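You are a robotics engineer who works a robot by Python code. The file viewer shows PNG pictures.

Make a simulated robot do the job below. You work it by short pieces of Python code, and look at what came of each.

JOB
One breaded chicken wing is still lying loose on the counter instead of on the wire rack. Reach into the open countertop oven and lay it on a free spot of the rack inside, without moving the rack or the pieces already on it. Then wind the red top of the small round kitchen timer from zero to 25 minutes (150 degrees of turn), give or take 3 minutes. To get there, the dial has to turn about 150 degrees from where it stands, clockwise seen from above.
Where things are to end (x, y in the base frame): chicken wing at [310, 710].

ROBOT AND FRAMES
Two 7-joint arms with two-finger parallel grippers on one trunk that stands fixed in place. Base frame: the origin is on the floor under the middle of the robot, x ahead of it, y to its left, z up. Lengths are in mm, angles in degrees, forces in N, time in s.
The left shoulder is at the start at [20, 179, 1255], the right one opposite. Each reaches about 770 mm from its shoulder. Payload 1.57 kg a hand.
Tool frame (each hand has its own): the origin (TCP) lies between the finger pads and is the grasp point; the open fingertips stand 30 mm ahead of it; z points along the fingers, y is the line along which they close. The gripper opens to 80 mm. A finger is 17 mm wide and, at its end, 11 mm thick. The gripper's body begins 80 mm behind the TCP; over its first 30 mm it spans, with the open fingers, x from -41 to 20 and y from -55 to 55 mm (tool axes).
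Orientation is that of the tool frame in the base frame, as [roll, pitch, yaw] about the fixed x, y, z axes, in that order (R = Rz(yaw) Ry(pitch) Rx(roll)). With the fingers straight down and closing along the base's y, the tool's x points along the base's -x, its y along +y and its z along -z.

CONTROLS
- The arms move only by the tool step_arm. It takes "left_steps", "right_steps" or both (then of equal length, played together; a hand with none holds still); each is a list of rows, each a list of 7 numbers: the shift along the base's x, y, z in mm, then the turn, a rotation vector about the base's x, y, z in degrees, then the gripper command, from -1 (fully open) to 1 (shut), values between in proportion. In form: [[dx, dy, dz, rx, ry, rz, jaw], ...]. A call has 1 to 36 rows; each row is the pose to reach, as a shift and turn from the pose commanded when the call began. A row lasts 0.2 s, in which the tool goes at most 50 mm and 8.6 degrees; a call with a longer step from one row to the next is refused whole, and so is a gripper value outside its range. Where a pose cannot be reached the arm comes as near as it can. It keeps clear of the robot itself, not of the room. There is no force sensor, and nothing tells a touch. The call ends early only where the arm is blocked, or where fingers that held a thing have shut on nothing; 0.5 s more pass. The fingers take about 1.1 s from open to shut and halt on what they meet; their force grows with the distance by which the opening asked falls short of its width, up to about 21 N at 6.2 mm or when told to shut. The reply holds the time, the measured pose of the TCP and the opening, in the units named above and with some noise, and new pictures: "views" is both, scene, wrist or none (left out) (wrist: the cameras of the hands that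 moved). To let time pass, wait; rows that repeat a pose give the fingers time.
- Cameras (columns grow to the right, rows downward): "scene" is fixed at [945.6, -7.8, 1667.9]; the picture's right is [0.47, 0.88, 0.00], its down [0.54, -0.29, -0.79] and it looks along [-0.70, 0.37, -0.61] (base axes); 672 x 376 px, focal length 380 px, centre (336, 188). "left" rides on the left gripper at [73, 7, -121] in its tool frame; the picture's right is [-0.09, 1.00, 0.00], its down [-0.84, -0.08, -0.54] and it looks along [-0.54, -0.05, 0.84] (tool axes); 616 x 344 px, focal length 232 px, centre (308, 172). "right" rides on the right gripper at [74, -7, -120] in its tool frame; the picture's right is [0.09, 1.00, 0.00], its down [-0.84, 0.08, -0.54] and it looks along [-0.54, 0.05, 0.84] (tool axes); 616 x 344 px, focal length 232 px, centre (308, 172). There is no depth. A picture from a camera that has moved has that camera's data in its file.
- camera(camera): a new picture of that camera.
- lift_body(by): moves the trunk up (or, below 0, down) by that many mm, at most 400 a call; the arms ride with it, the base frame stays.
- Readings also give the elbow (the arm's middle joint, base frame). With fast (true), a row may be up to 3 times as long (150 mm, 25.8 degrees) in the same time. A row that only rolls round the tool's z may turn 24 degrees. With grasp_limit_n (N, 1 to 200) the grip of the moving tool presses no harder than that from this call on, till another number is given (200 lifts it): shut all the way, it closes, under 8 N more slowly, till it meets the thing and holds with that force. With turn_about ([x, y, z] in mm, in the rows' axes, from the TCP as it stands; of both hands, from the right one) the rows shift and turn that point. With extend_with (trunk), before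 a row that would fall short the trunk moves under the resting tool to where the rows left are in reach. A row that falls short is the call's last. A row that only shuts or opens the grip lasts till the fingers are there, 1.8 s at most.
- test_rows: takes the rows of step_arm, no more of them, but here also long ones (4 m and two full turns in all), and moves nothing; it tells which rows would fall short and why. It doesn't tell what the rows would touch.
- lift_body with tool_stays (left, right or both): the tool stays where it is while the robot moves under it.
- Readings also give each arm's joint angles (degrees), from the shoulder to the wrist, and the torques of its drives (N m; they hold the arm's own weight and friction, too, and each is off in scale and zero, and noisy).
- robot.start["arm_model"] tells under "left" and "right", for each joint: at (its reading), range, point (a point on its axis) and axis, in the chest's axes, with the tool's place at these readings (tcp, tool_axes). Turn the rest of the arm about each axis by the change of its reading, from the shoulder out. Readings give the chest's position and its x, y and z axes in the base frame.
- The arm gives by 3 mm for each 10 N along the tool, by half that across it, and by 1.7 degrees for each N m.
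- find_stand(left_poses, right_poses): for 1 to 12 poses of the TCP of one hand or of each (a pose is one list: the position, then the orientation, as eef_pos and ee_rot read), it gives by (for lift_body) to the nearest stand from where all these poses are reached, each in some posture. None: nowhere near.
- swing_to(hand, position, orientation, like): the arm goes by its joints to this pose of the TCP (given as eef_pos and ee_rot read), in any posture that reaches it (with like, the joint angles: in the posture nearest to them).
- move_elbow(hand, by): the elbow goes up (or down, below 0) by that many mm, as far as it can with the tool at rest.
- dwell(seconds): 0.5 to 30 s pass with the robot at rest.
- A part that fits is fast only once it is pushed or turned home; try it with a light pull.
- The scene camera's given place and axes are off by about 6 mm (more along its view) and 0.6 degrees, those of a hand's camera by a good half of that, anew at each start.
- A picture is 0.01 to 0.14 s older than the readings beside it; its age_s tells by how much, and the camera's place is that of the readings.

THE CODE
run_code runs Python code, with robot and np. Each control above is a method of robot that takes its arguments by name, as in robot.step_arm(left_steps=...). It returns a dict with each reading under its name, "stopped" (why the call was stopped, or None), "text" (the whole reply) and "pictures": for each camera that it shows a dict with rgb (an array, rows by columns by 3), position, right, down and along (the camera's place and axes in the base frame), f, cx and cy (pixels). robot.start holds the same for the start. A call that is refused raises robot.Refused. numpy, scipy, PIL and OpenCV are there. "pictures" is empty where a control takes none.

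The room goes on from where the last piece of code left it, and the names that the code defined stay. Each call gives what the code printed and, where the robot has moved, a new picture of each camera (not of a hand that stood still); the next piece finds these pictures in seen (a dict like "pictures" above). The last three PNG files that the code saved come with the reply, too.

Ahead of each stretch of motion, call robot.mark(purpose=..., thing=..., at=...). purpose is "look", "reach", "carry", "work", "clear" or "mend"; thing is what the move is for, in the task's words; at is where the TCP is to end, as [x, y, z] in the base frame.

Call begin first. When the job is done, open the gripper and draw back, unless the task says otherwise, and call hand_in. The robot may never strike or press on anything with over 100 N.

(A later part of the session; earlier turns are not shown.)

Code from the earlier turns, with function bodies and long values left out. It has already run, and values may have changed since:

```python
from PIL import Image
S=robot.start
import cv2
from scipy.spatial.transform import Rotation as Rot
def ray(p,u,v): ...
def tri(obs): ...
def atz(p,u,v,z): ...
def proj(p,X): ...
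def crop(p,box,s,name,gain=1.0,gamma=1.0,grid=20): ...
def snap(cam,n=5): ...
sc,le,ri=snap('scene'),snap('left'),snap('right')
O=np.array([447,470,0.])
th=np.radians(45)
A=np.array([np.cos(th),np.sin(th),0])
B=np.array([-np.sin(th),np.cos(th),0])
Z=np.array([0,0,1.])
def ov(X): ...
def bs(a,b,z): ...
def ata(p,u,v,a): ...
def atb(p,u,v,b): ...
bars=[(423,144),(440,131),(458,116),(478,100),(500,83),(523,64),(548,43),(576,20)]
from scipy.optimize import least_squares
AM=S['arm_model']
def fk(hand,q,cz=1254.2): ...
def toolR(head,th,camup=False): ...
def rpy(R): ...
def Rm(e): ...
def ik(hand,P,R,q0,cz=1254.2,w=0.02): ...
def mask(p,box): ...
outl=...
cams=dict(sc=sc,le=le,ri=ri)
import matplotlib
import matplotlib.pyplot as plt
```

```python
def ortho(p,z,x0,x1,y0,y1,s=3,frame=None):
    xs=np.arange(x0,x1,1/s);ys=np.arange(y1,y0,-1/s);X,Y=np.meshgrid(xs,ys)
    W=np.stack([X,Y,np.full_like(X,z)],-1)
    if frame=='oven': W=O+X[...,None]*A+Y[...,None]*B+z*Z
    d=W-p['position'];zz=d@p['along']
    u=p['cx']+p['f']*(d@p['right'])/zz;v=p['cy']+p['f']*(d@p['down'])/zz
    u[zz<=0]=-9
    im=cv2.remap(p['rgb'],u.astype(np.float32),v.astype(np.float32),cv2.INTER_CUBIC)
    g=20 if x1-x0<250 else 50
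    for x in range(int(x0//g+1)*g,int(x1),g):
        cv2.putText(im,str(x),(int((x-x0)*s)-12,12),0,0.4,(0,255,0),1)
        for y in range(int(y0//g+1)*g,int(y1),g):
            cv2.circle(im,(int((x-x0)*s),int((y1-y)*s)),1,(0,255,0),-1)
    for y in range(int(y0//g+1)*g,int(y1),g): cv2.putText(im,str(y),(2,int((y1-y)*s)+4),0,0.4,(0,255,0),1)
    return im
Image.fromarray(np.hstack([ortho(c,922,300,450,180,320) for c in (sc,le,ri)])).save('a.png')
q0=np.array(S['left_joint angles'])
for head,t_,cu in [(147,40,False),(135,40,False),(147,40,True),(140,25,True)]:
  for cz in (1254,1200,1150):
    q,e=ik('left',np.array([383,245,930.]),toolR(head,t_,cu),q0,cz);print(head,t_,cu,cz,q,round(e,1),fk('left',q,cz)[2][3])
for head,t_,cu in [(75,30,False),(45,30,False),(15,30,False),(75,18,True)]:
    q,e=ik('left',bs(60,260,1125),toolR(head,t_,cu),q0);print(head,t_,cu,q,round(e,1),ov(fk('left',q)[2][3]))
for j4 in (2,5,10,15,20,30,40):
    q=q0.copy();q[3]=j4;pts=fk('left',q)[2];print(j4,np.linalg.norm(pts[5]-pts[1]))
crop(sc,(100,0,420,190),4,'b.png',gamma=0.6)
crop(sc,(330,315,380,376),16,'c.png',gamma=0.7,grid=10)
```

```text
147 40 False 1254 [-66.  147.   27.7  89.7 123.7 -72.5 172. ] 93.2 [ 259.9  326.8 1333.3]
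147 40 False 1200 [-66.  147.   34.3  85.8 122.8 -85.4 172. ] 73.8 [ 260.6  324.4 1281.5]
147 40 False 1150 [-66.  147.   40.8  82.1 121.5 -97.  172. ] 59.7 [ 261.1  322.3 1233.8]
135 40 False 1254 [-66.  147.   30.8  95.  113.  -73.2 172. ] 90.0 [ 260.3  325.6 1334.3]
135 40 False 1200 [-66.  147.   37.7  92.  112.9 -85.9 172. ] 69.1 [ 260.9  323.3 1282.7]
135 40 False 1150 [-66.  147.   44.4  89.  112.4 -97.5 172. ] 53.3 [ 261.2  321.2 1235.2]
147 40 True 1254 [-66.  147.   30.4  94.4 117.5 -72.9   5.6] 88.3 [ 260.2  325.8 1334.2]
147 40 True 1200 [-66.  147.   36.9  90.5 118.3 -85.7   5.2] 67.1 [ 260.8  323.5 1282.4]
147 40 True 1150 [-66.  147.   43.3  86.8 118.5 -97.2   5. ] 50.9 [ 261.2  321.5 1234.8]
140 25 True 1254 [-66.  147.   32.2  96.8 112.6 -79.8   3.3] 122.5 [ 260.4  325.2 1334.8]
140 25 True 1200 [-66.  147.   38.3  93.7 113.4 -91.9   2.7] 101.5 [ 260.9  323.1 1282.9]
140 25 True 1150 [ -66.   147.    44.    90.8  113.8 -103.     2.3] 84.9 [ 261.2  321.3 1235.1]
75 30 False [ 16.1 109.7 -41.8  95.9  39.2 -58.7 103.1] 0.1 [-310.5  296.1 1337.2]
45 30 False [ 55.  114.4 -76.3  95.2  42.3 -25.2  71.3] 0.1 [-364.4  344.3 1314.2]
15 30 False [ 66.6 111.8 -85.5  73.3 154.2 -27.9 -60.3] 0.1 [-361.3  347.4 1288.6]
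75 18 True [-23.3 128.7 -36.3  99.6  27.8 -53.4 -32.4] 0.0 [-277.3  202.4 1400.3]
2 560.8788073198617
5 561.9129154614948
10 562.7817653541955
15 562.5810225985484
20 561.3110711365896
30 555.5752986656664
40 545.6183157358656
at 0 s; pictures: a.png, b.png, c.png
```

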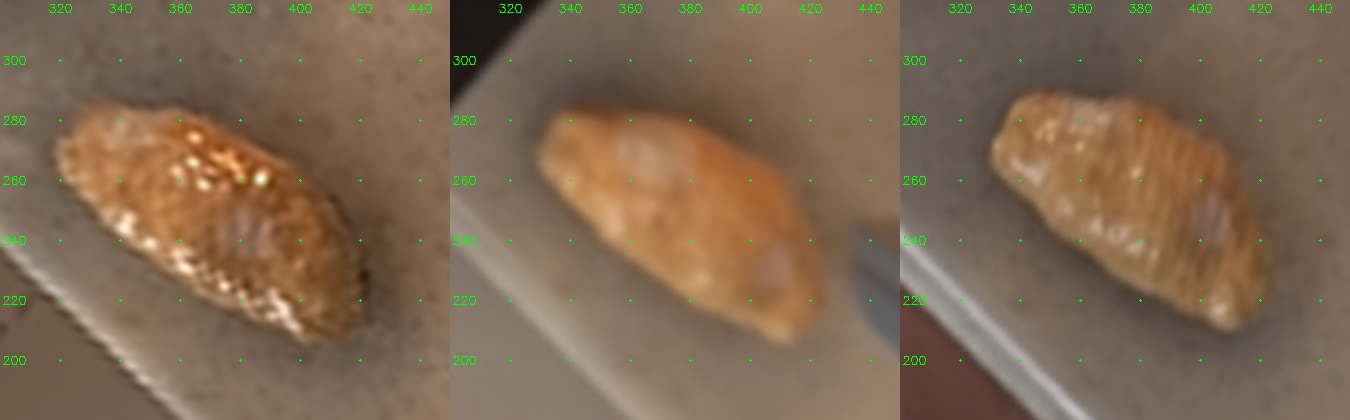

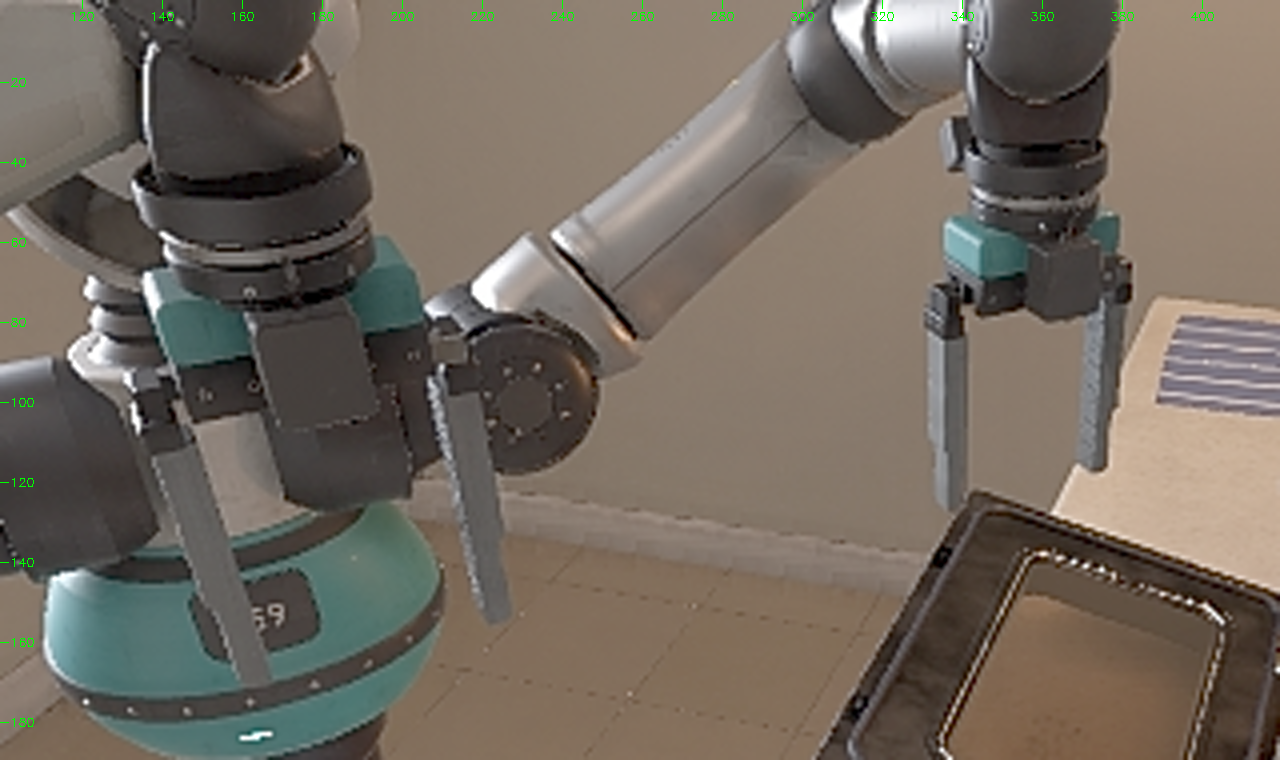

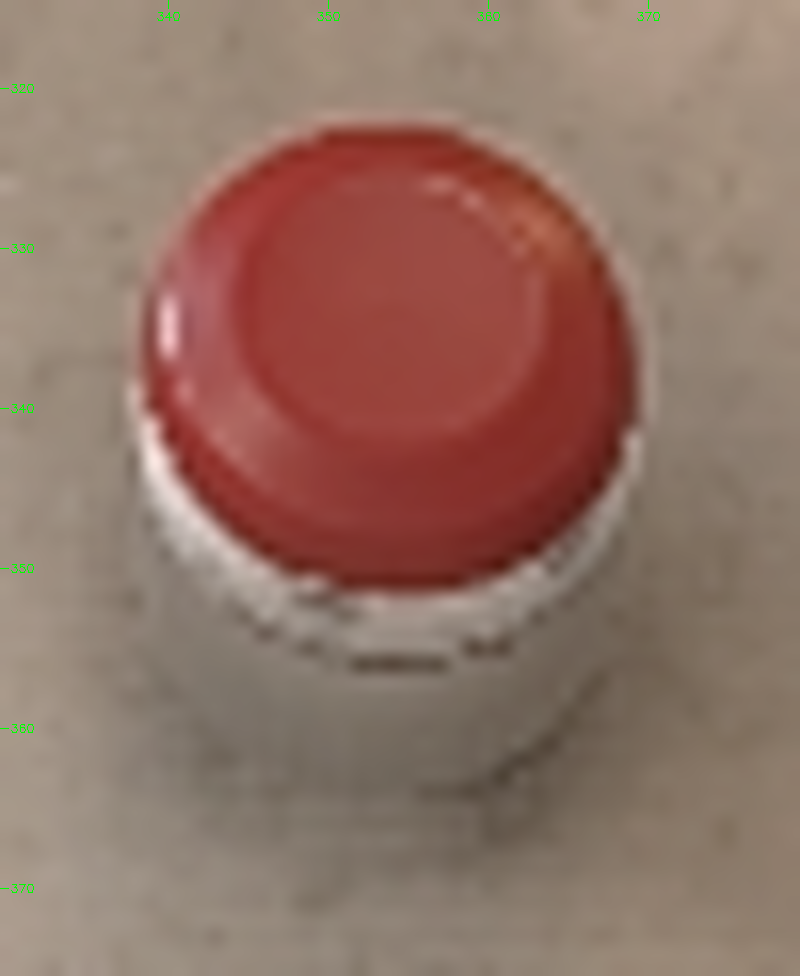

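```python
rng=np.random.default_rng(0)
def allik(hand,P,R,cz,n=14):
    lo,hi=np.array(AM[hand]['range']).T;out=[]
    for i in range(n):
        q,e=ik(hand,P,R,lo+(hi-lo)*rng.random(7),cz,w=0.005)
        if e<1: out.append(q)
    return out
import time;t0=time.time()
for head,t_,cu,cz in [(143,40,False,1254),(143,40,False,1200),(143,40,True,1254)]:
    print(head,t_,cu,cz)
    for q in allik('left',np.array([385,245,930.]),toolR(head,t_,cu),cz): print('  ',q,fk('left',q,cz)[2][3])
print(time.time()-t0)
print(robot.find_stand(left_poses=[[385,245,930,*rpy(toolR(143,40))],[*bs(60,260,1125),*rpy(toolR(75,30))]])['text'])
print(robot.find_stand(left_poses=[[590,224,975,180,0,180]])['text'])
```

```text
143 40 False 1254
   [  89.5   10.4 -147.    51.3  -56.4   97.8   -9.8] [ 309.   216.7 1227.8]
   [ 88.9 -18.5 144.4  51.3  10.4  85.3 -38.6] [ 300.9  102.5 1225.4]
   [ 89.5 -17.6 147.   51.3   8.   85.2 -37.4] [ 302.1  105.9 1227.8]
   [ 53.7 -23.   50.8  51.3  86.4 112.5 -62.4] [ 253.7   85.6 1104.9]
   [  51.9  -21.5   45.    51.4  -88.6 -115.   117.5] [ 251.3   91.3 1097.8]
   [  53.7  -23.    50.7   51.4  -93.5 -112.5  117.5] [ 253.6   85.6 1104.7]
143 40 False 1200
   [ 96.8 -23.  140.8  60.4  13.7  86.1 -44.4] [ 295.8   81.9 1210.6]
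   [  98.7   13.  -147.    60.4  -54.8  100.3   -7.9] [ 307.6  229.5 1219.9]
   [ 96.8 -23.  140.8  60.4  13.7  86.1 -44.4] [ 295.8   81.9 1210.6]
   [  87.1   22.8 -116.2   60.4  -79.3  115.    -1.4] [ 297.3  268.8 1173.3]
143 40 True 1254
   [  75.8   20.4 -106.3   51.3   88.6 -115.    -4.7] [ 291.9  255.  1176.8]
   [  53.7  -23.    50.6   51.4  -93.5 -112.5  -62.4] [ 253.5   85.6 1104.6]
   [ 84.4 -23.  129.3  51.3  24.1  87.3 135.1] [ 293.6   85.6 1208.9]
   [  77.9   19.7 -111.7   51.3   93.2 -112.7   -4.7] [ 294.6  252.4 1184.5]
   [ 53.7 -23.   50.7  51.3  86.5 112.5 117.6] [ 253.6   85.6 1104.8]
   [  75.8   20.4 -106.3   51.3   88.6 -115.    -4.7] [ 291.9  255.  1176.8]
   [ 89.5 -17.6 147.   51.3   8.   85.2 142.6] [ 302.1  105.8 1227.8]
   [ 84.4 -23.  129.3  51.3  24.1  87.3 135.1] [ 293.5   85.6 1208.9]
   [  75.8   20.4 -106.3   51.3   88.6 -115.    -4.7] [ 291.9  255.  1176.8]
1.9262583255767822
by: -100.0
by: None
at 0 s; pictures: scene
```

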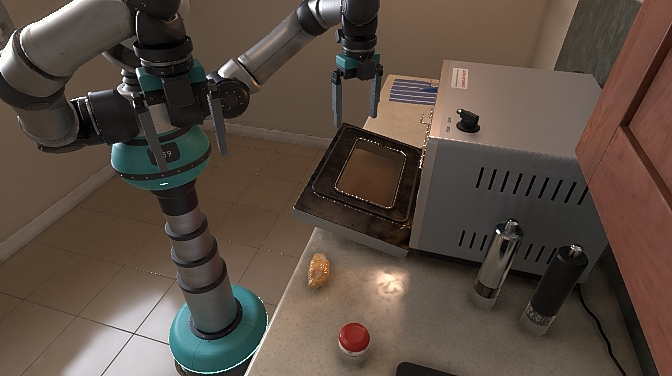

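```python
from scipy.spatial.transform import Slerp
from scipy.interpolate import PchipInterpolator
last=S
def pose(hand,r=None):
    r=r or last
    return np.array(r[hand+'_eef_pos'],float),Rm(r[hand+'_ee_rot'])
def meas(hand,n=6):
    L=[robot.camera(camera='scene') for i in range(n)]
    if hand+'_eef_pos' not in L[0]: return pose(hand)
    return np.mean([l[hand+'_eef_pos'] for l in L],0),Rot.from_euler('xyz',[l[hand+'_ee_rot'] for l in L],degrees=True).mean().as_matrix()
CMD={h:meas(h) for h in ('left','right')}
print(CMD)
def timed(fn,vl=40,va=8,ramp=2.5,n=None):
    ss=np.linspace(0,1,301);ps=[fn(s) for s in ss]
    c=[max(np.linalg.norm(b[0]-a[0])/vl,np.degrees(Rot.from_matrix(b[1]@a[1].T).magnitude())/va,1e-6) for a,b in zip(ps,ps[1:])]
    c=np.r_[0,np.cumsum(c)]
    N=n or 1
    while True:
        t=np.arange(N)+.5;v=np.minimum(1,np.minimum(t+.3,N-t+.3)/ramp)
        if n or v.sum()>=c[-1]:break
        N+=1
    u=np.cumsum(v)/v.sum()*c[-1]
    return [fn(s) for s in np.interp(u,c,ss)]
def torows(hand,path,jaw):
    P0_,R0_=CMD[hand];j=np.broadcast_to(jaw,(len(path),))
    return [[*map(float,p-P0_),*map(float,np.degrees(Rot.from_matrix(R@R0_.T).as_rotvec())),float(jj)] for (p,R),jj in zip(path,j)]
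def wp(W,camup=False):
    W=np.array(W,float);f=PchipInterpolator(np.linspace(0,1,len(W)),W)
    return lambda s:(f(s)[:3],toolR(f(s)[3],f(s)[4],camup))
def show(r,hands=('left',)):
    print('stopped',r['stopped'],'clock',r['clock'],'chest',r['chest position'])
    for h in hands: print(h,r[h+'_eef_pos'],r[h+'_ee_rot'],'w',r[h+'_width'],'\n q',r[h+'_joint angles'],'\n tq',r[h+'_joint torques'],'elbow',r[h+'_elbow'])
def go(hand,path,jaw,**k):
    global last
    r=robot.step_arm(**{hand+'_steps':torows(hand,path,jaw)},**k);last=r
    if r['stopped'] is None and np.linalg.norm(pose(hand)[0]-path[-1][0])<6: CMD[hand]=path[-1]
    else: CMD[hand]=pose(hand);print(r['text'])
    show(r,(hand,));return r
for W in ([[297.6,393,1285,0,90],[360,300,1140,70,72],[400,230,1010,138,42]],
          [[297.6,393,1285,0,90],[390,320,1130,70,60],[400,230,1010,135,45]]):
    path=timed(wp(W));print(len(path))
    r=robot.test_rows(left_steps=torows('left',path,-1));print(r['text'],r.keys())
```

```text
{'left': (array([ 297.6,  393. , 1285.2]), array([[-1., -0.,  0.],
       [-0.,  1.,  0.],
       [-0.,  0., -1.]])), 'right': (array([ 398.6,   34.9, 1354.8]), array([[-1., -0.,  0.],
       [-0.,  1.,  0.],
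       [-0.,  0., -1.]]))}
21
left hand would fall short: row 17, 18, 19, 20, 21 (row 17: joint 1, 2 at its end (1 is at the shoulder); short by 11.0 mm and 5.0 degrees; another posture of the arm reaches the last pose; with extend_with the robot looks for a place from which the rows are in reach) dict_keys(['stopped', 'text', 'left hand would fall short', 'pictures'])
20
left hand would fall short: row 16, 17, 18, 19, 20 (row 16: joint 1, 2 at its end (1 is at the shoulder); short by 14.0 mm and 6.0 degrees; another posture of the arm reaches the last pose; with extend_with the robot looks for a place from which the rows are in reach) dict_keys(['stopped', 'text', 'left hand would fall short', 'pictures'])
at 0 s; pictures: scene
```

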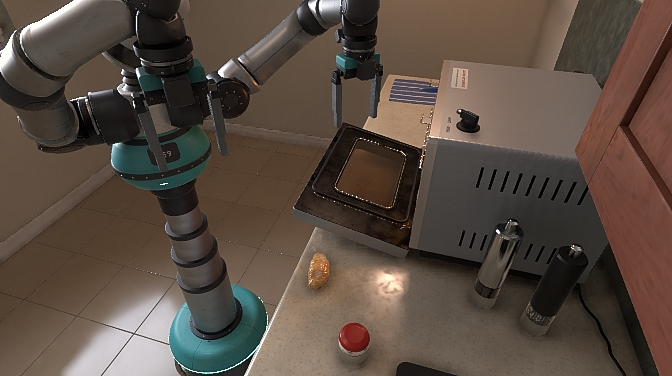

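```python
ZC=907.
def ike(hand,P,R,q0,cz,j,val):
    lo,hi=np.array(AM[hand]['range']).T
    def f(q):
        p,r,_=fk(hand,q,cz)
        return np.r_[p-P,np.degrees(Rot.from_matrix(r@R.T).as_rotvec())*3,(q[j]-val)]
    s=least_squares(f,np.array(q0,float));return s.x,np.linalg.norm(s.fun[:6])
def boxd(p,lo,hi):
    d=np.maximum(np.array(lo)-p,p-np.array(hi));return np.linalg.norm(np.maximum(d,0),axis=-1)+np.minimum(d.max(-1),0)
def obst(X):
    p=np.stack([(X-O)@A,(X-O)@B,X[:,2]],-1)
    c,s=np.cos(np.radians(11.5)),np.sin(np.radians(11.5))
    pd=np.stack([-p[:,0]*c+(p[:,2]-960)*s,p[:,1],p[:,0]*s+(p[:,2]-960)*c],-1)
    return dict(counter=boxd(p,[-272,-1100,0],[500,1200,ZC]),top=boxd(p,[0,0,1234],[390,470,1275]),
      sideR=boxd(p,[0,0,900],[390,88,1275]),sideL=boxd(p,[0,440,900],[390,470,1275]),
      latch=np.minimum(boxd(p,[-30,112,1238],[0,156,1258]),boxd(p,[-30,370,1238],[0,420,1258])),
      knob=boxd(p,[35,40,1275],[100,105,1312]),
      door=boxd(pd,[0,0,-70],[315,475,8]),timer=boxd(p,[-106,-308,900],[-40,-242,970]),
      cab=boxd(p,[40,-1200,1380],[500,-150,2200]))
def body(hand,q,cz,w=80):
    P,R,pts=fk(hand,q,cz);L=[]
    for t in np.linspace(0,1,6): L+= [(*(pts[1]+t*(pts[3]-pts[1])),55),(*(pts[3]+t*(pts[5]-pts[3])),48)]
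    return np.vstack([np.array(L),handpts(P,R,w)])
def handpts(P,R,w=80):
    T=[(0,0,-210,48),(0,0,-180,42),(0,0,-155,40),(78,7,-125,22)]
    T+=[(0,s*(w/2+6),z,9) for s in(-1,1) for z in (22,0,-30,-60)]
    T+=[(x,s*55,z,0) for s in(-1,1) for z in (-80,-125) for x in(-22,22)]
    T+=[(-43,s*18,z,0) for s in(-1,1) for z in (-80,-100,-125)]
    T=np.array(T,float);return np.c_[T[:,:3]@R.T+P,T[:,3]]
def clr(bodies):
    out={}
    for b in bodies:
        for k,d in obst(b[:,:3]).items(): out[k]=min(out.get(k,1e9),(d-b[:,3]).min())
    return {k:int(v) for k,v in out.items()}
qR=np.array(S['right_joint angles'])
def selfd(bodies,cz):
    br=body('right',qR,cz)
    return int(min((np.linalg.norm(b[:,None,:3]-br[None,:,:3],axis=-1)-b[:,None,3]-br[None,:,3]).min() for b in bodies))
def swingchk(qa,qb,cz,hand='left'):
    qs=[qa+(qb-qa)*t for t in np.linspace(0,1,25)];ps=np.array([fk(hand,q,cz)[0] for q in qs])
    d=ps[-1]-ps[0];t=np.clip((ps-ps[0])@d/(d@d),0,1);dev=np.linalg.norm(ps-ps[0]-t[:,None]*d,axis=1).max()
    bd=[body(hand,q,cz) for q in qs]
    print('  dev',int(dev),'sink',int(min(ps[0,2],ps[-1,2])-ps[:,2].min()),clr(bd),'self',selfd(bd,cz) if hand=='left' else '');return ps
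cz=1254.2
for head,t_ in [(143,40),(135,40),(135,45),(128,42)]:
  for j3 in (-120,-135):
    qg,e=ike('left',np.array([385,245,930.]),toolR(head,t_),[80,15,-125,51,105,-105,165],cz,2,j3)
    qp,e=ike('left',np.array([395,235,1010.]),toolR(head,t_+5),qg,cz,2,j3)
    print(head,t_,qg,qp);swingchk(q0,qp,cz)
    qf=qp+[0,0,0,0,-180,0,-180];qf[5]*=-1;swingchk(q0,qf,cz)
```

```text
143 40 [  81.1   18.2 -120.    51.3  100.2 -109.1  174.8] [  94.    23.5 -120.    64.5  106.3 -111.3  179.6]
  dev 139 sink 41 {'counter': 4, 'top': 2, 'sideR': 0, 'sideL': 236, 'latch': -27, 'knob': 45, 'door': -21, 'timer': 84, 'cab': 236} self 121
  dev 302 sink 42 {'counter': 12, 'top': -31, 'sideR': -52, 'sideL': 236, 'latch': -42, 'knob': -2, 'door': 97, 'timer': 73, 'cab': 180} self 121
143 40 [  86.2   14.5 -135.    51.3  113.  -102.7  172.8] [ 100.4   18.9 -135.    64.5  117.6 -103.7  176.4]
  dev 129 sink 49 {'counter': -4, 'top': 6, 'sideR': 3, 'sideL': 237, 'latch': -23, 'knob': 47, 'door': -23, 'timer': 80, 'cab': 236} self 105
  dev 299 sink 49 {'counter': 6, 'top': -21, 'sideR': -56, 'sideL': 237, 'latch': -47, 'knob': 5, 'door': 85, 'timer': 62, 'cab': 210} self 105
135 40 [  82.    19.2 -120.    58.2   95.7 -108.1  173.5] [  94.8   23.8 -120.    69.8  102.3 -110.5  176.7]
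  dev 137 sink 41 {'counter': 5, 'top': 7, 'sideR': 6, 'sideL': 240, 'latch': -21, 'knob': 48, 'door': -23, 'timer': 89, 'cab': 236} self 113
  dev 294 sink 43 {'counter': 11, 'top': -28, 'sideR': -58, 'sideL': 240, 'latch': -37, 'knob': -8, 'door': 101, 'timer': 83, 'cab': 169} self 113
135 40 [  87.9   14.9 -135.    58.2  108.3 -100.7  171.9] [ 101.8   18.8 -135.    69.8  113.6 -102.1  173.9]
  dev 127 sink 48 {'counter': -2, 'top': 11, 'sideR': 9, 'sideL': 240, 'latch': -18, 'knob': 50, 'door': -26, 'timer': 89, 'cab': 236} self 98
  dev 291 sink 50 {'counter': 6, 'top': -19, 'sideR': -52, 'sideL': 240, 'latch': -42, 'knob': 1, 'door': 92, 'timer': 72, 'cab': 202} self 98
135 45 [  84.5   22.9 -120.    64.8   96.6 -103.7  176.1] [  97.    27.  -120.    74.8  102.8 -106.2  178.2]
  dev 131 sink 34 {'counter': 14, 'top': 12, 'sideR': 11, 'sideL': 243, 'latch': -16, 'knob': 51, 'door': -17, 'timer': 95, 'cab': 228} self 112
  dev 287 sink 34 {'counter': 21, 'top': -26, 'sideR': -57, 'sideL': 243, 'latch': -31, 'knob': -6, 'door': 106, 'timer': 95, 'cab': 154} self 112
135 45 [  91.    18.3 -135.    64.8  108.6  -95.7  174.2] [ 104.5   21.8 -135.    74.8  113.7  -97.4  175.3]
  dev 120 sink 41 {'counter': 6, 'top': 14, 'sideR': 14, 'sideL': 243, 'latch': -14, 'knob': 52, 'door': -19, 'timer': 95, 'cab': 236} self 97
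  dev 285 sink 40 {'counter': 15, 'top': -21, 'sideR': -52, 'sideL': 243, 'latch': -41, 'knob': 4, 'door': 105, 'timer': 90, 'cab': 186} self 97
128 42 [  83.7   21.5 -120.    66.5   92.1 -105.8  173.2] [  96.4   25.5 -120.    76.4   99.1 -108.1  174.7]
  dev 134 sink 38 {'counter': 10, 'top': 14, 'sideR': 14, 'sideL': 245, 'latch': -13, 'knob': 53, 'door': -22, 'timer': 95, 'cab': 231} self 106
  dev 285 sink 40 {'counter': 16, 'top': -27, 'sideR': -59, 'sideL': 245, 'latch': -29, 'knob': -10, 'door': 99, 'timer': 96, 'cab': 154} self 106
128 42 [  90.3   16.6 -135.    66.5  104.3  -97.3  172. ] [ 104.    20.1 -135.    76.4  110.   -98.8  172.3]
  dev 122 sink 45 {'counter': 3, 'top': 16, 'sideR': 15, 'sideL': 245, 'latch': -12, 'knob': 54, 'door': -25, 'timer': 96, 'cab': 236} self 91
  dev 282 sink 46 {'counter': 9, 'top': -19, 'sideR': -51, 'sideL': 245, 'latch': -36, 'knob': 4, 'door': 99, 'timer': 91, 'cab': 186} self 91
at 0 s; pictures: none, as the robot has not moved
```

```python
def toolR(head,th,roll=0):
    h=np.array([np.cos(np.radians(head)),np.sin(np.radians(head)),0]);t=np.radians(th)
    z=h*np.cos(t)-Z*np.sin(t);x=-(h*np.sin(t)+Z*np.cos(t))
    return np.column_stack([x,np.cross(z,x),z])@Rot.from_euler('z',roll,degrees=True).as_matrix()
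def wp(W):
    W=np.array(W,float);f=PchipInterpolator(np.linspace(0,1,len(W)),W)
    return lambda s:(f(s)[:3],toolR(*f(s)[3:]))
for roll in (-8,8):
    print(roll,ike('left',np.array([385,245,930.]),toolR(138,42,roll),[80,15,-125,51,105,-105,165],cz,2,-130))
res=[]
for P in ([395,235,1080],[400,200,1080],[380,200,1100],[420,190,1060],[400,200,1150],[370,180,1100],[400,160,1080]):
  for head,t_ in ((135,45),(120,50),(135,60),(110,60)):
    for j3 in (-120,-135):
        qp,e=ike('left',np.array(P,float),toolR(head,t_,0),[95,20,-125,70,105,-105,165],cz,2,j3)
        c=clr([body('left',q0+(qp-q0)*t,cz) for t in np.linspace(0,1,20)])
        res.append((min(c.values()),min(c,key=c.get),P,head,t_,qp))
res.sort(key=lambda r:-r[0])
for r in res[:30]:print(r)
```

```text
-8 (array([  86.8,   17.7, -130. ,   58.6,  106.1, -101.8,  182.2]), np.float64(6.485109117728732e-12))
8 (array([  86.8,   17.7, -130. ,   58.5,  106.1, -101.8,  166.2]), np.float64(1.0653646117202725e-12))
(34, 'latch', [370, 180, 1100], 110, 60, array([ 116.7,   28.8, -120. ,  101.3,  107.2, -100.4,  173.1]))
(34, 'latch', [370, 180, 1100], 110, 60, array([ 127. ,   21.6, -135. ,  101.3,  116.3,  -88.6,  168.4]))
(32, 'latch', [380, 200, 1100], 110, 60, array([ 116.1,   31.4, -120. ,   99.8,  104.7, -101.4,  169.6]))
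(29, 'latch', [380, 200, 1100], 110, 60, array([ 126.1,   24.6, -135. ,   99.8,  113.6,  -90.1,  165.7]))
(27, 'latch', [400, 200, 1150], 110, 60, array([ 121.2,   28.6, -120. ,   91.9,  108.5, -105.5,  162.7]))
(22, 'latch', [400, 200, 1150], 110, 60, array([ 130.5,   22.2, -135. ,   91.9,  117.9,  -95.1,  158.1]))
(19, 'latch', [400, 200, 1080], 110, 60, array([ 112.1,   29.4, -120. ,   94.1,  102. , -100.2,  167. ]))
(19, 'latch', [400, 200, 1080], 110, 60, array([ 121.6,   22.9, -135. ,   94.1,  111.7,  -89.2,  163.7]))
(18, 'latch', [370, 180, 1100], 135, 60, array([ 114.3,   29.1, -120. ,   91.6,  115.9, -102.7,  188.4]))
(16, 'door', [395, 235, 1080], 110, 60, array([ 112.4,   35.8, -120. ,   97.2,   98.6, -101.1,  164.5]))
(15, 'latch', [380, 200, 1100], 135, 60, array([ 113.6,   31.1, -120. ,   89.3,  113.6, -103.9,  184.8]))
(15, 'latch', [370, 180, 1100], 120, 50, array([ 111.8,   22.7, -120. ,   90.9,  110.4, -109.8,  179.1]))
(15, 'latch', [370, 180, 1100], 135, 60, array([ 123.4,   22.8, -135. ,   91.6,  125.3,  -93. ,  182.7]))
(15, 'latch', [400, 160, 1080], 110, 60, array([ 112. ,   22.6, -120. ,   91.3,  105.9,  -99.3,  170. ]))
(15, 'latch', [400, 160, 1080], 110, 60, array([ 121.5,   15.7, -135. ,   91.3,  116.6,  -88. ,  165.6]))
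(14, 'door', [395, 235, 1080], 110, 60, array([ 122. ,   29.6, -135. ,   97.2,  107.3,  -90.4,  162. ]))
(14, 'latch', [370, 180, 1100], 120, 50, array([ 121.2,   15.9, -135. ,   90.9,  120.1,  -98.9,  173.8]))
(13, 'latch', [380, 200, 1100], 120, 50, array([ 120.3,   18.6, -135. ,   89.4,  117.2, -100.1,  171.1]))
(11, 'latch', [380, 200, 1100], 120, 50, array([ 111.2,   25.1, -120. ,   89.4,  107.6, -110.6,  175.6]))
(10, 'latch', [380, 200, 1100], 135, 60, array([ 122.5,   25.1, -135. ,   89.3,  122.9,  -94.5,  179.8]))
(8, 'latch', [420, 190, 1060], 110, 60, array([ 117. ,   19.2, -135. ,   87.2,  111.3,  -88.1,  161.8]))
(6, 'latch', [400, 200, 1150], 135, 60, array([ 118. ,   27.6, -120. ,   80.6,  116.7, -109.5,  178.8]))
(4, 'latch', [395, 235, 1080], 120, 50, array([ 107.8,   28.9, -120. ,   86.5,  101.2, -110.1,  170.4]))
(4, 'door', [420, 190, 1060], 110, 60, array([ 108.2,   25.5, -120. ,   87.2,  100.6,  -98.8,  164.8]))
(4, 'latch', [400, 200, 1150], 120, 50, array([ 116. ,   22.4, -120. ,   81.6,  109.8, -115.3,  168.6]))
(4, 'latch', [400, 200, 1150], 120, 50, array([ 124.3,   16.3, -135. ,   81.6,  119.8, -105.6,  163.9]))
(3, 'door', [395, 235, 1080], 120, 50, array([ 116.4,   23. , -135. ,   86.5,  110.9, -100. ,  167.4]))
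(3, 'latch', [395, 235, 1080], 135, 60, array([ 110.1,   34.4, -120. ,   85.6,  108.2, -103.8,  179.2]))
(1, 'latch', [400, 200, 1080], 120, 50, array([ 115.7,   16.7, -135. ,   82.8,  115.1,  -99.7,  168.5]))
(1, 'latch', [400, 200, 1080], 135, 60, array([ 109.7,   28.6, -120. ,   82.9,  111.4, -103. ,  181.7]))
at 0 s; pictures: none, as the robot has not moved
```

```python
res=[]
for P in ([380,220,1120],[360,200,1130],[370,180,1120],[350,200,1180],[380,200,1180]):
  for head,t_ in ((100,65),(90,70),(110,75),(80,65),(70,75)):
    for j3 in (-105,-120):
        qp,e=ike('left',np.array(P,float),toolR(head,t_,6),[95,20,-125,70,105,-105,165],cz,2,j3)
        bd=[body('left',q0+(qp-q0)*t,cz) for t in np.linspace(0,1,20)];c=clr(bd)
        res.append((min(c.values()),min(c,key=c.get),selfd(bd,cz),P,head,t_,qp))
res.sort(key=lambda r:-r[0])
for r in res[:30]:print(r)
def sim(path,q,cz,hand='left',w=80,every=3):
    bd=[];em=0
    for i,(p,R) in enumerate(path):
        q,e=ik(hand,p,R,q,cz);bd.append(body(hand,q,cz,w));em=max(em,e)
        if every and (i%every==0 or i==len(path)-1):print('  ',i,q,round(e,1),ov(fk(hand,q,cz)[2][3]))
    print('err',round(em,1),clr(bd),selfd(bd,cz) if hand=='left' else '');return q
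qg=np.array([86.8,17.7,-130,58.5,106.1,-101.8,166.2])
q1=sim(timed(wp([[385,245,930,138,42,8],[380,250,1070,125,42,8],[*bs(-150,110,1170),90,35,8],[*bs(-70,190,1170),75,32,8]])),qg,cz,w=50)
q2=sim(timed(wp([[*bs(-70,190,1170),75,32,8],[*bs(40,250,1150),75,28,8],[*bs(62,260,1125),75,30,8]])),q1,cz,w=50)
```

```text
(78, 'latch', 39, [350, 200, 1180], 70, 75, array([ 124.8,   49.5, -105. ,  117.8,  104.5, -101.2,  128.4]))
(75, 'latch', 16, [350, 200, 1180], 80, 65, array([ 122.8,   42.8, -105. ,  116.9,  101.9, -108.3,  142.5]))
(75, 'latch', 39, [350, 200, 1180], 70, 75, array([ 136.9,   46.1, -120. ,  117.8,  109.2,  -92.2,  125.6]))
(73, 'latch', 12, [350, 200, 1180], 90, 70, array([ 122.6,   44.2, -105. ,  113.2,  105.9, -107.1,  148.5]))
(73, 'latch', 18, [350, 200, 1180], 110, 75, array([ 122. ,   45.8, -105. ,  108.7,  110.8, -106. ,  163.8]))
(73, 'latch', 16, [350, 200, 1180], 80, 65, array([ 135. ,   39. , -120. ,  116.9,  107.1,  -98. ,  139.7]))
(70, 'latch', 12, [350, 200, 1180], 90, 70, array([ 134.5,   40.6, -120. ,  113.2,  111.1,  -97.5,  145.2]))
(69, 'latch', -8, [350, 200, 1180], 100, 65, array([ 120.5,   40.3, -105. ,  109.3,  106.9, -111.9,  158.4]))
(68, 'latch', 18, [350, 200, 1180], 110, 75, array([ 133.4,   42.4, -120. ,  108.7,  116.1,  -97.3,  159.9]))
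(67, 'latch', -8, [350, 200, 1180], 100, 65, array([ 132.2,   36.5, -120. ,  109.3,  112.5, -102. ,  154.6]))
(66, 'latch', 21, [380, 200, 1180], 70, 75, array([ 122.5,   46.6, -105. ,  110.5,  102.3, -100.9,  124. ]))
(64, 'latch', -7, [380, 200, 1180], 80, 65, array([ 120.6,   40.4, -105. ,  109.5,   98.9, -108.2,  137.6]))
(64, 'latch', 21, [380, 200, 1180], 70, 75, array([ 134.1,   43.2, -120. ,  110.5,  107.9,  -91.7,  121.5]))
(63, 'latch', -5, [380, 200, 1180], 90, 70, array([ 120.5,   41.4, -105. ,  105.6,  103.2, -107.1,  143.7]))
(63, 'latch', -7, [380, 200, 1180], 80, 65, array([ 132.2,   36.6, -120. ,  109.5,  105.1,  -97.9,  135.3]))
(62, 'door', 14, [360, 200, 1130], 110, 75, array([ 114.2,   46.3, -105. ,  109.9,  104.1, -102. ,  164.8]))
(60, 'latch', -5, [380, 200, 1180], 90, 70, array([ 131.7,   37.8, -120. ,  105.6,  109.5,  -97.5,  140.8]))
(59, 'latch', 14, [360, 200, 1130], 110, 75, array([ 125.7,   42.9, -120. ,  109.9,  109.7,  -92.9,  162. ]))
(59, 'door', 32, [360, 200, 1130], 70, 75, array([ 116.3,   50.1, -105. ,  119.3,   96.8,  -97.7,  130.2]))
(59, 'door', 32, [360, 200, 1130], 70, 75, array([ 128.5,   46.7, -120. ,  119.3,  101.5,  -88.4,  128.7]))
(58, 'latch', 11, [380, 200, 1180], 110, 75, array([ 119.9,   42.5, -105. ,  100.8,  108.5, -106.3,  159.1]))
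(56, 'latch', -6, [370, 180, 1120], 110, 75, array([ 112.3,   42.1, -105. ,  107.2,  103.7, -100.4,  166.2]))
(56, 'latch', -22, [380, 200, 1180], 100, 65, array([ 118.5,   37.5, -105. ,  101.5,  103.8, -112.2,  153.2]))
(55, 'door', 5, [360, 200, 1130], 90, 70, array([ 114.4,   44.7, -105. ,  114.4,   98.7, -103.7,  150.1]))
(55, 'door', 5, [360, 200, 1130], 90, 70, array([ 126.3,   41. , -120. ,  114.4,  104.2,  -93.8,  148.1]))
(54, 'latch', 31, [380, 220, 1120], 110, 75, array([ 111.7,   47.5, -105. ,  105.4,  100.6, -102. ,  159.3]))
(54, 'door', 11, [370, 180, 1120], 70, 75, array([ 126.2,   42. , -120. ,  116.8,  101.6,  -86.2,  130.6]))
(53, 'latch', -6, [370, 180, 1120], 110, 75, array([ 123.6,   38.5, -120. ,  107.2,  110.1,  -90.8,  163.3]))
(53, 'door', 11, [370, 180, 1120], 70, 75, array([ 114.1,   45.6, -105. ,  116.8,   96.1,  -96.2,  132.1]))
(53, 'latch', -22, [380, 200, 1180], 100, 65, array([ 129.4,   33.8, -120. ,  101.5,  110.6, -102.3,  150. ]))
   0 [  88.7   18.6 -129.8   60.9  106.4 -102.7  166.8] 0.0 [-256.7  -52.3 1229.3]
   3 [ 104.5   24.5 -128.4   79.7  106.2 -109.7  166.2] 0.0 [-245.6  -23.4 1305.9]
   6 [ 121.5   39.7 -130.9  108.3   97.6 -114.4  159.2] 0.0 [-237.4   66.  1362.6]
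   9 [ 145.3   59.3 -147.   129.4   81.1 -115.   140.8] 15.6 [-257.   188.7 1373.8]
   12 [ 106.8  100.4  -97.8  135.    36.6 -115.    88.4] 0.1 [-317.6  318.6 1243.2]
   14 [ 106.3  107.2  -96.7  130.9   33.  -103.    78.4] 0.0 [-344.4  338.4 1234.4]
err 49.3 {'counter': 8, 'top': 79, 'sideR': 52, 'sideL': 214, 'latch': 64, 'knob': 138, 'door': 81, 'timer': 55, 'cab': 251} 49
   0 [ 106.   107.3  -97.   129.    32.2 -101.    77.6] 0.0 [-344.9  338.7 1234.3]
   3 [ 104.3  105.3 -100.1  110.5   27.3  -84.    73.2] 0.0 [-336.9  333.4 1237.1]
   6 [ 102.5  100.7 -104.6   95.4   28.5  -71.7   73.6] 0.0 [-319.3  320.  1241.3]
err 0.0 {'counter': 192, 'top': 6, 'sideR': 64, 'sideL': 133, 'latch': 13, 'knob': 88, 'door': 113, 'timer': 410, 'cab': 320} 247
at 0 s; pictures: none, as the robot has not moved
```

```python
for P,head,t_,j3 in (([365,230,1130],100,78,-115),([360,225,1130],100,78,-120),([355,230,1130],105,75,-120)):
    qp,e=ike('left',np.array(P,float),toolR(head,t_,8),[95,20,-125,70,105,-105,165],cz,2,j3);print(qp)
    swingchk(q0,qp,cz)
    sim(timed(wp([[*P,head,t_,8],[382,236,1050,118,64,8],[392,238,985,138,44,8]])),qp,cz)
```

```text
[ 122.7   51.5 -115.   111.6  103.8  -95.2  146.8]
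  dev 105 sink 23 {'counter': 166, 'top': 78, 'sideR': 78, 'sideL': 265, 'latch': 66, 'knob': 104, 'door': 60, 'timer': 176, 'cab': 186} self 52
   0 [ 121.5   50.4 -116.   111.   102.9  -94.7  149. ] 0.0 [-232.   115.1 1350.9]
   3 [ 111.6   39.1 -122.4  100.   100.3  -94.9  163.4] 0.0 [-228.4   50.6 1328.9]
   6 [  99.3   25.6 -126.4   76.8  105.4 -101.6  169.1] 0.0 [-241.   -21.3 1281.6]
   8 [  94.3   20.8 -127.5   65.6  107.6 -105.6  168.2] 0.0 [-250.8  -44.1 1258. ]
err 0.0 {'counter': 49, 'top': 179, 'sideR': 179, 'sideL': 351, 'latch': 162, 'knob': 208, 'door': 83, 'timer': 76, 'cab': 248} 43
[ 126.9   50.  -120.   112.9  106.   -92.1  147.5]
  dev 102 sink 22 {'counter': 168, 'top': 78, 'sideR': 78, 'sideL': 265, 'latch': 66, 'knob': 105, 'door': 60, 'timer': 180, 'cab': 189} self 49
   0 [ 125.6   48.9 -121.   112.1  105.   -91.7  149.4] 0.0 [-237.1  113.4 1364.5]
   3 [ 114.8   37.4 -127.2  100.   102.7  -91.6  162.8] 0.0 [-232.8   46.1 1341.5]
   6 [ 101.5   24.  -130.9   76.6  108.5  -98.9  168.2] 0.0 [-244.8  -27.  1290.8]
   8 [  96.2   19.3 -131.8   65.6  111.  -103.3  167.4] 0.0 [-253.9  -49.1 1265.5]
err 0.0 {'counter': 49, 'top': 185, 'sideR': 184, 'sideL': 358, 'latch': 172, 'knob': 214, 'door': 83, 'timer': 76, 'cab': 248} 41
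[ 126.4   49.1 -120.   112.7  106.   -94.8  152.9]
  dev 102 sink 24 {'counter': 163, 'top': 77, 'sideR': 77, 'sideL': 265, 'latch': 65, 'knob': 104, 'door': 58, 'timer': 182, 'cab': 188} self 44
   0 [ 124.8   48.  -120.9  111.6  104.9  -93.9  154.1] 0.0 [-236.5  108.1 1363.7]
   3 [ 110.7   34.1 -127.4   94.8  103.   -93.4  165.4] 0.0 [-233.1   26.4 1327.7]
   6 [  97.5   21.2 -130.5   69.3  109.4 -102.3  168. ] 0.0 [-249.8  -41.1 1272.1]
   7 [  95.7   19.7 -130.8   65.6  110.2 -103.8  167.6] 0.0 [-253.2  -47.9 1263.8]
err 0.0 {'counter': 49, 'top': 184, 'sideR': 184, 'sideL': 362, 'latch': 170, 'knob': 213, 'door': 83, 'timer': 76, 'cab': 249} 40
at 0 s; pictures: none, as the robot has not moved
```

```python
Pw=np.array([365,230,1130.]);Rw=toolR(100,78,8)
qp,e=ike('left',Pw,Rw,[95,20,-125,70,105,-105,165],cz,2,-117)
robot.mark(purpose='reach',thing='chicken wing',at=[385,245,930])
r=robot.swing_to(hand='left',position=Pw.tolist(),orientation=rpy(Rw).tolist(),like=qp.tolist());last=r;show(r)
CMD['left']=(Pw,Rw);print(rpy(Rw))
```

```text
stopped None clock 4.3 chest [-0.3, -0.5, 1254.0]
left [366.0, 229.7, 1130.6] [178.6, 11.8, -88.1] w 79.9 
 q [120.5, 52.1, -112.3, 111.7, 102.8, -96.5, 147.4] 
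 tq [9.95, -1.86, 6.1, -1.91, -0.06, -0.32, 0.17] elbow [197.7, 390.7, 1347.7]
[178.3  11.9 -88.2]
at 4 s; pictures: scene, left
```

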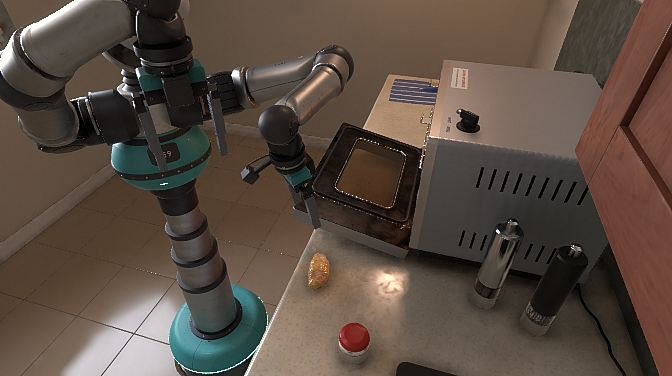

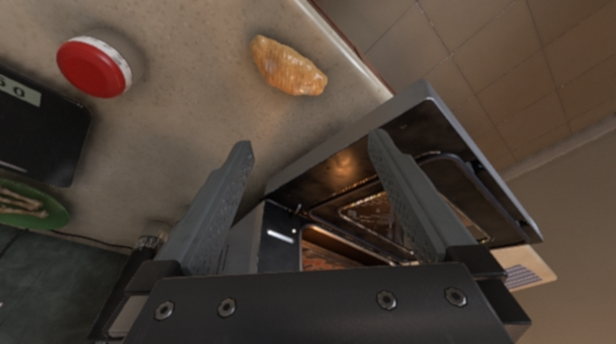

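```python
sc1,l1=snap('scene'),snap('left',8)
print(l1['position'],l1['along'])
crop(l1,(40,20,160,110),10,'a.png',gamma=0.8)
a=crop(sc1,(230,100,340,240),8,'b.png',gamma=0.6)
P,R=pose('left')
for t in [(73,7,-121),(0,0,0),(0,0,-210),(100,7,-121),(73,7,-100),(73,7,-150),(0,45,30),(0,-45,30),(-41,0,-80),(-41,0,-110)]:
    u=(proj(sc1,P+R@np.array(t))-[230,100]+.5)*8;cv2.circle(a,tuple(map(int,u)),3,(255,0,0),-1)
Image.fromarray(a).save('b.png')
Image.fromarray(np.vstack([np.hstack([ortho(c,z,300,450,180,320) for c in (le,ri,l1)]) for z in (918,926)])).save('c.png')
```

```text
[ 364.4  131.8 1232.4] [ 0.   0.7 -0.7]
at 4 s; pictures: a.png, b.png, c.png
```

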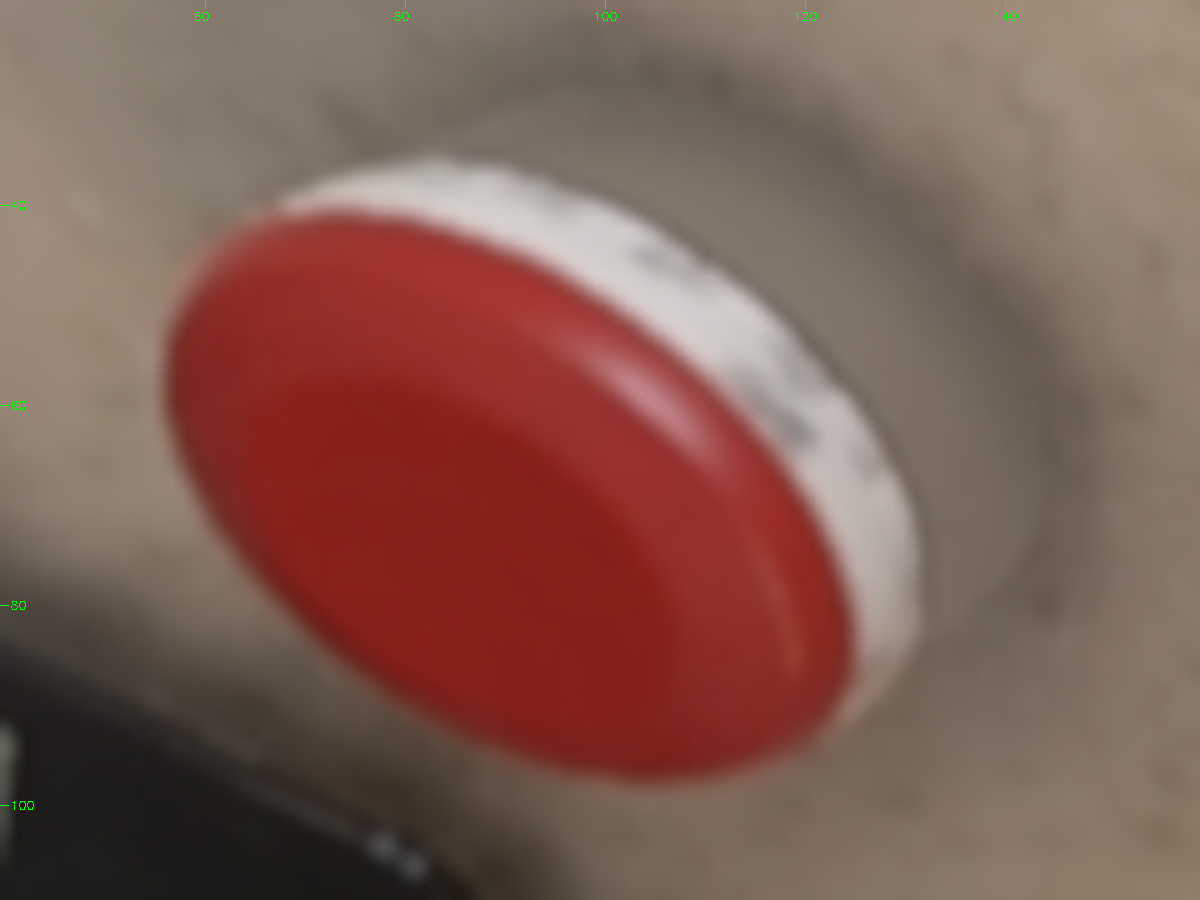

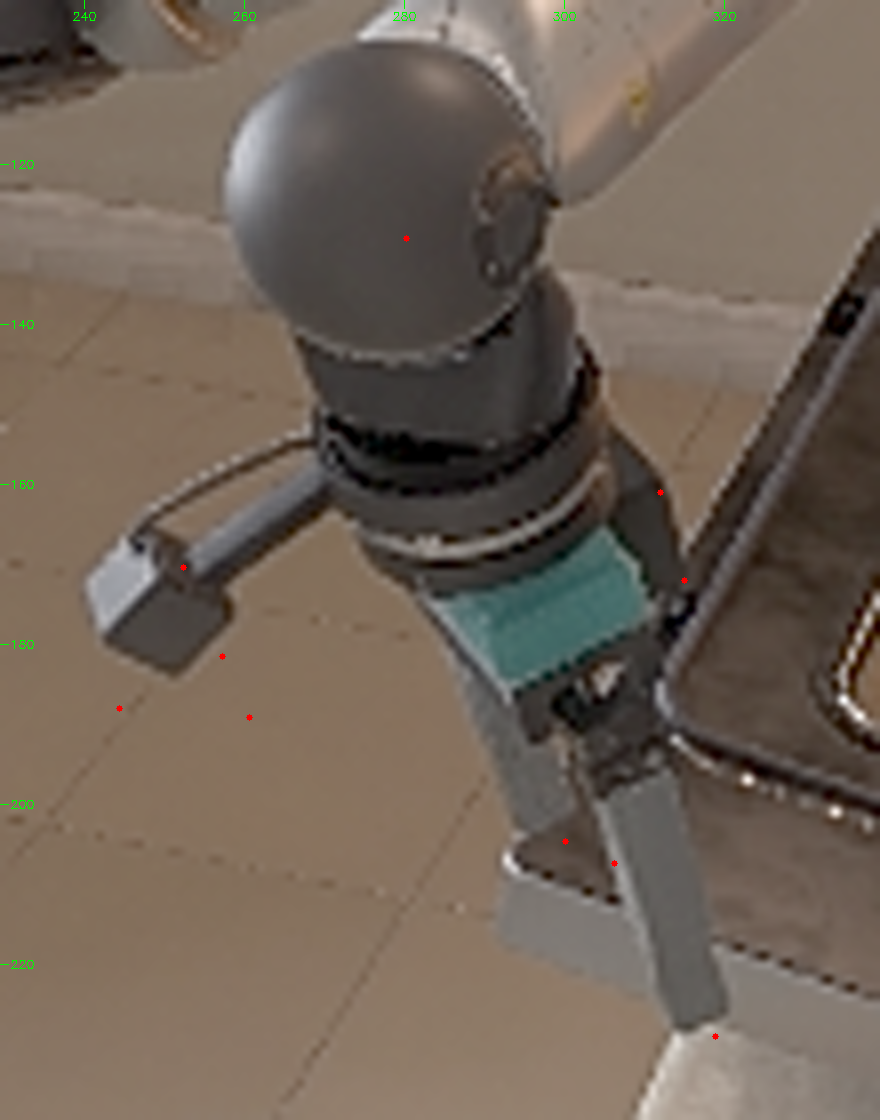

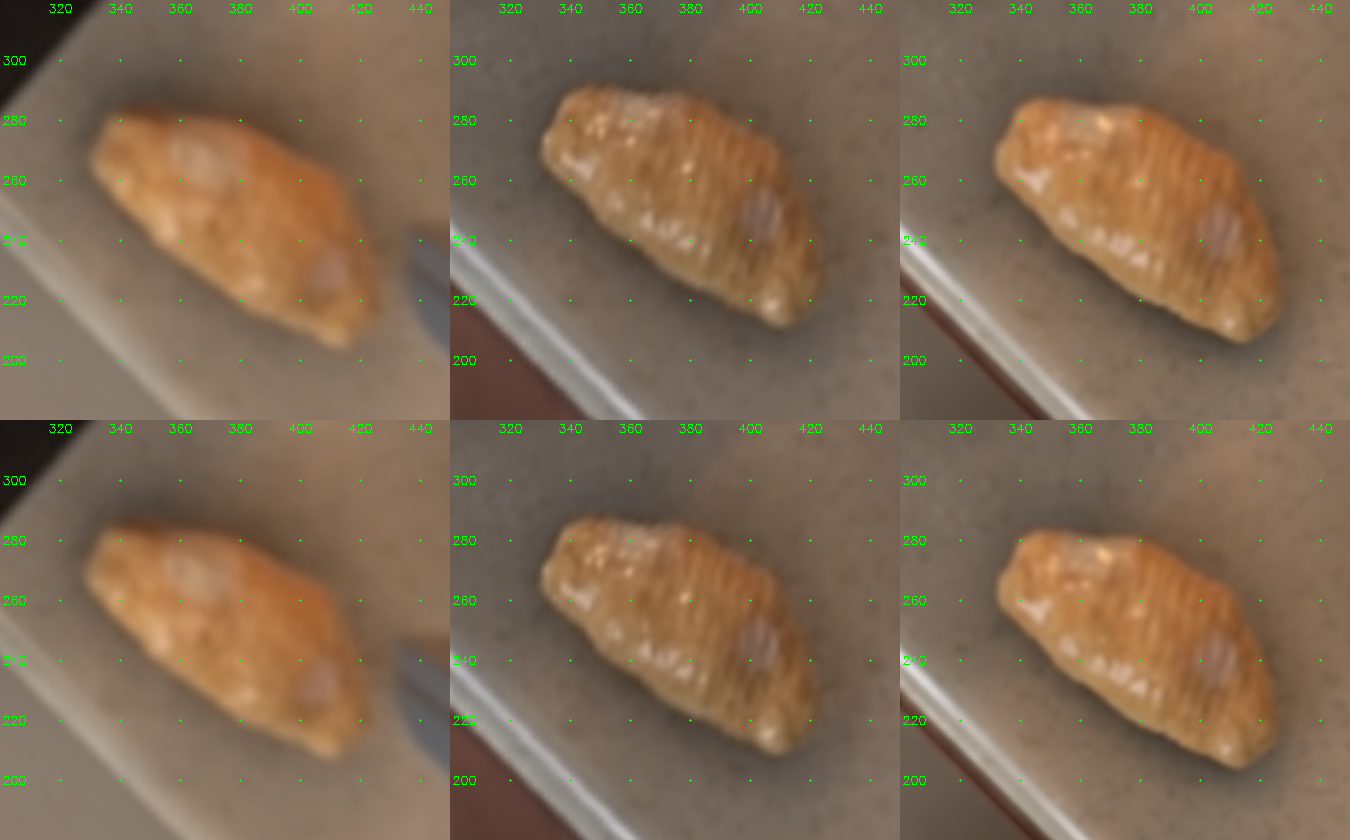

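```python
def orthog(p,z,x0,x1,y0,y1,s=1):
    xs=np.arange(x0,x1,1/s);ys=np.arange(y0,y1,1/s);X,Y=np.meshgrid(xs,ys)
    d=np.stack([X,Y,np.full_like(X,z)],-1)-p['position'];zz=d@p['along']
    u=p['cx']+p['f']*(d@p['right'])/zz-.5;v=p['cy']+p['f']*(d@p['down'])/zz-.5
    g=cv2.remap(p['rgb'].astype(np.float32).mean(-1),u.astype(np.float32),v.astype(np.float32),cv2.INTER_CUBIC)
    return cv2.GaussianBlur(g,(0,0),1.5*s)-cv2.GaussianBlur(g,(0,0),6*s)
def sweep(p1,p2,box,zs,m=12):
    x0,x1,y0,y1=box
    for z in zs:
        a=orthog(p1,z,x0-m,x1+m,y0-m,y1+m);b=orthog(p2,z,x0,x1,y0,y1)
        c=cv2.matchTemplate(a,b,cv2.TM_CCOEFF_NORMED);_,mx,_,loc=cv2.minMaxLoc(c);print(z,round(mx,2),np.array(loc)-m,end=' | ')
    print()
for p in (le,ri,sc):
    sweep(p,l1,(450,540,240,340),(895,900,905,910,915))
sweep(ri,l1,(450,540,150,240),(895,900,905,910,915))
print(ov(atz(l1,296,0,905)),ov(atz(l1,384,98,905)),ov(atz(le,238,67,905)),ov(atz(ri,436,0,905)),ov(atz(sc,308,241,905)))
print('door corner',ov(tri([(le,211,42),(l1,431,95)])[0]),'hinge',ov(tri([(le,350,143.5),(l1,265,199),(ri,498,108)])[0]))
def redc(p,box):
    x0,y0,x1,y1=box;s=6
    im=cv2.resize(p['rgb'][y0:y1,x0:x1],None,fx=s,fy=s,interpolation=cv2.INTER_CUBIC).astype(float)
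    m=((im[...,0]-im[...,1])>52).astype(np.uint8)
    c=max(cv2.findContours(m,cv2.RETR_EXTERNAL,cv2.CHAIN_APPROX_NONE)[0],key=cv2.contourArea)
    c=cv2.convexHull(c)[:,0,:];return (c+.5)/s+[x0,y0]
TO=[(sc,redc(sc,(330,315,380,365))),(le,redc(le,(230,185,275,225))),(l1,redc(l1,(45,30,140,110)))]
def circfit(TO):
    def f(x): return np.concatenate([[np.linalg.norm(atz(p,u,v,x[2])[:2]-x[:2])-x[3] for u,v in c] for p,c in TO])
    s=least_squares(f,[590,224,960,30]);print(s.x,np.std(s.fun));return s.x
circfit(TO);circfit(TO[1:]);circfit([TO[0],TO[2]])
```

```text
895 0.4 [ 2 -8] | 900 0.46 [ 1 -4] | 905 0.49 [0 0] | 910 0.52 [0 3] | 915 0.55 [-1  6] | 
895 0.84 [-3  6] | 900 0.86 [-3  6] | 905 0.87 [-2  6] | 910 0.88 [-2  6] | 915 0.88 [-1  6] | 
895 0.13 [  4 -12] | 900 0.24 [-12   0] | 905 0.46 [-10   1] | 910 0.42 [-5  2] | 915 0.38 [1 2] | 
895 0.15 [-3  8] | 900 0.15 [-3  8] | 905 0.16 [-2  7] | 910 0.15 [-2  7] | 915 0.15 [-2  6] | 
[-264.1 -149.8  905. ] [-260.1   28.9  905. ] [-267.6  -38.1  905. ] [-264.1   -6.6  905. ] [-274.6   -2.2  905. ]
door corner [-305.3   -3.2 1009.2] hinge [  1.1  -1.4 955.2]
[593.4 221.4 964.4  30.9] 1.3328095602400751
[596.9 221.3 960.6  31.1] 1.122098429995611
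[593.2 220.5 965.5  31. ] 0.9254371001454416
at 4 s; pictures: none, as the robot has not moved
```

```python
ZC=905.
path=timed(wp([[365,230,1130,100,78,8],[385,232,1045,119,62,8],[402,232,972,139,41,7]]))
t=robot.test_rows(left_steps=torows('left',path+[(np.array([395,238,935.]),toolR(140,38,4))],-1));print(t['text'])
if 'short' not in t['text'] or 'none' in t['text'].lower():
    r=go('left',path,-1)
```

```text
every row is in reach
stopped None clock 6.5 chest [-0.2, -0.5, 1254.6]
left [402.8, 231.3, 972.0] [171.9, 48.6, -51.6] w 79.9 
 q [88.7, 15.4, -126.0, 53.6, 105.9, -109.3, 165.3] 
 tq [14.27, 0.9, 3.44, -2.04, -0.01, -0.57, 0.31] elbow [305.8, 236.1, 1232.7]
at 7 s; pictures: scene, left
```

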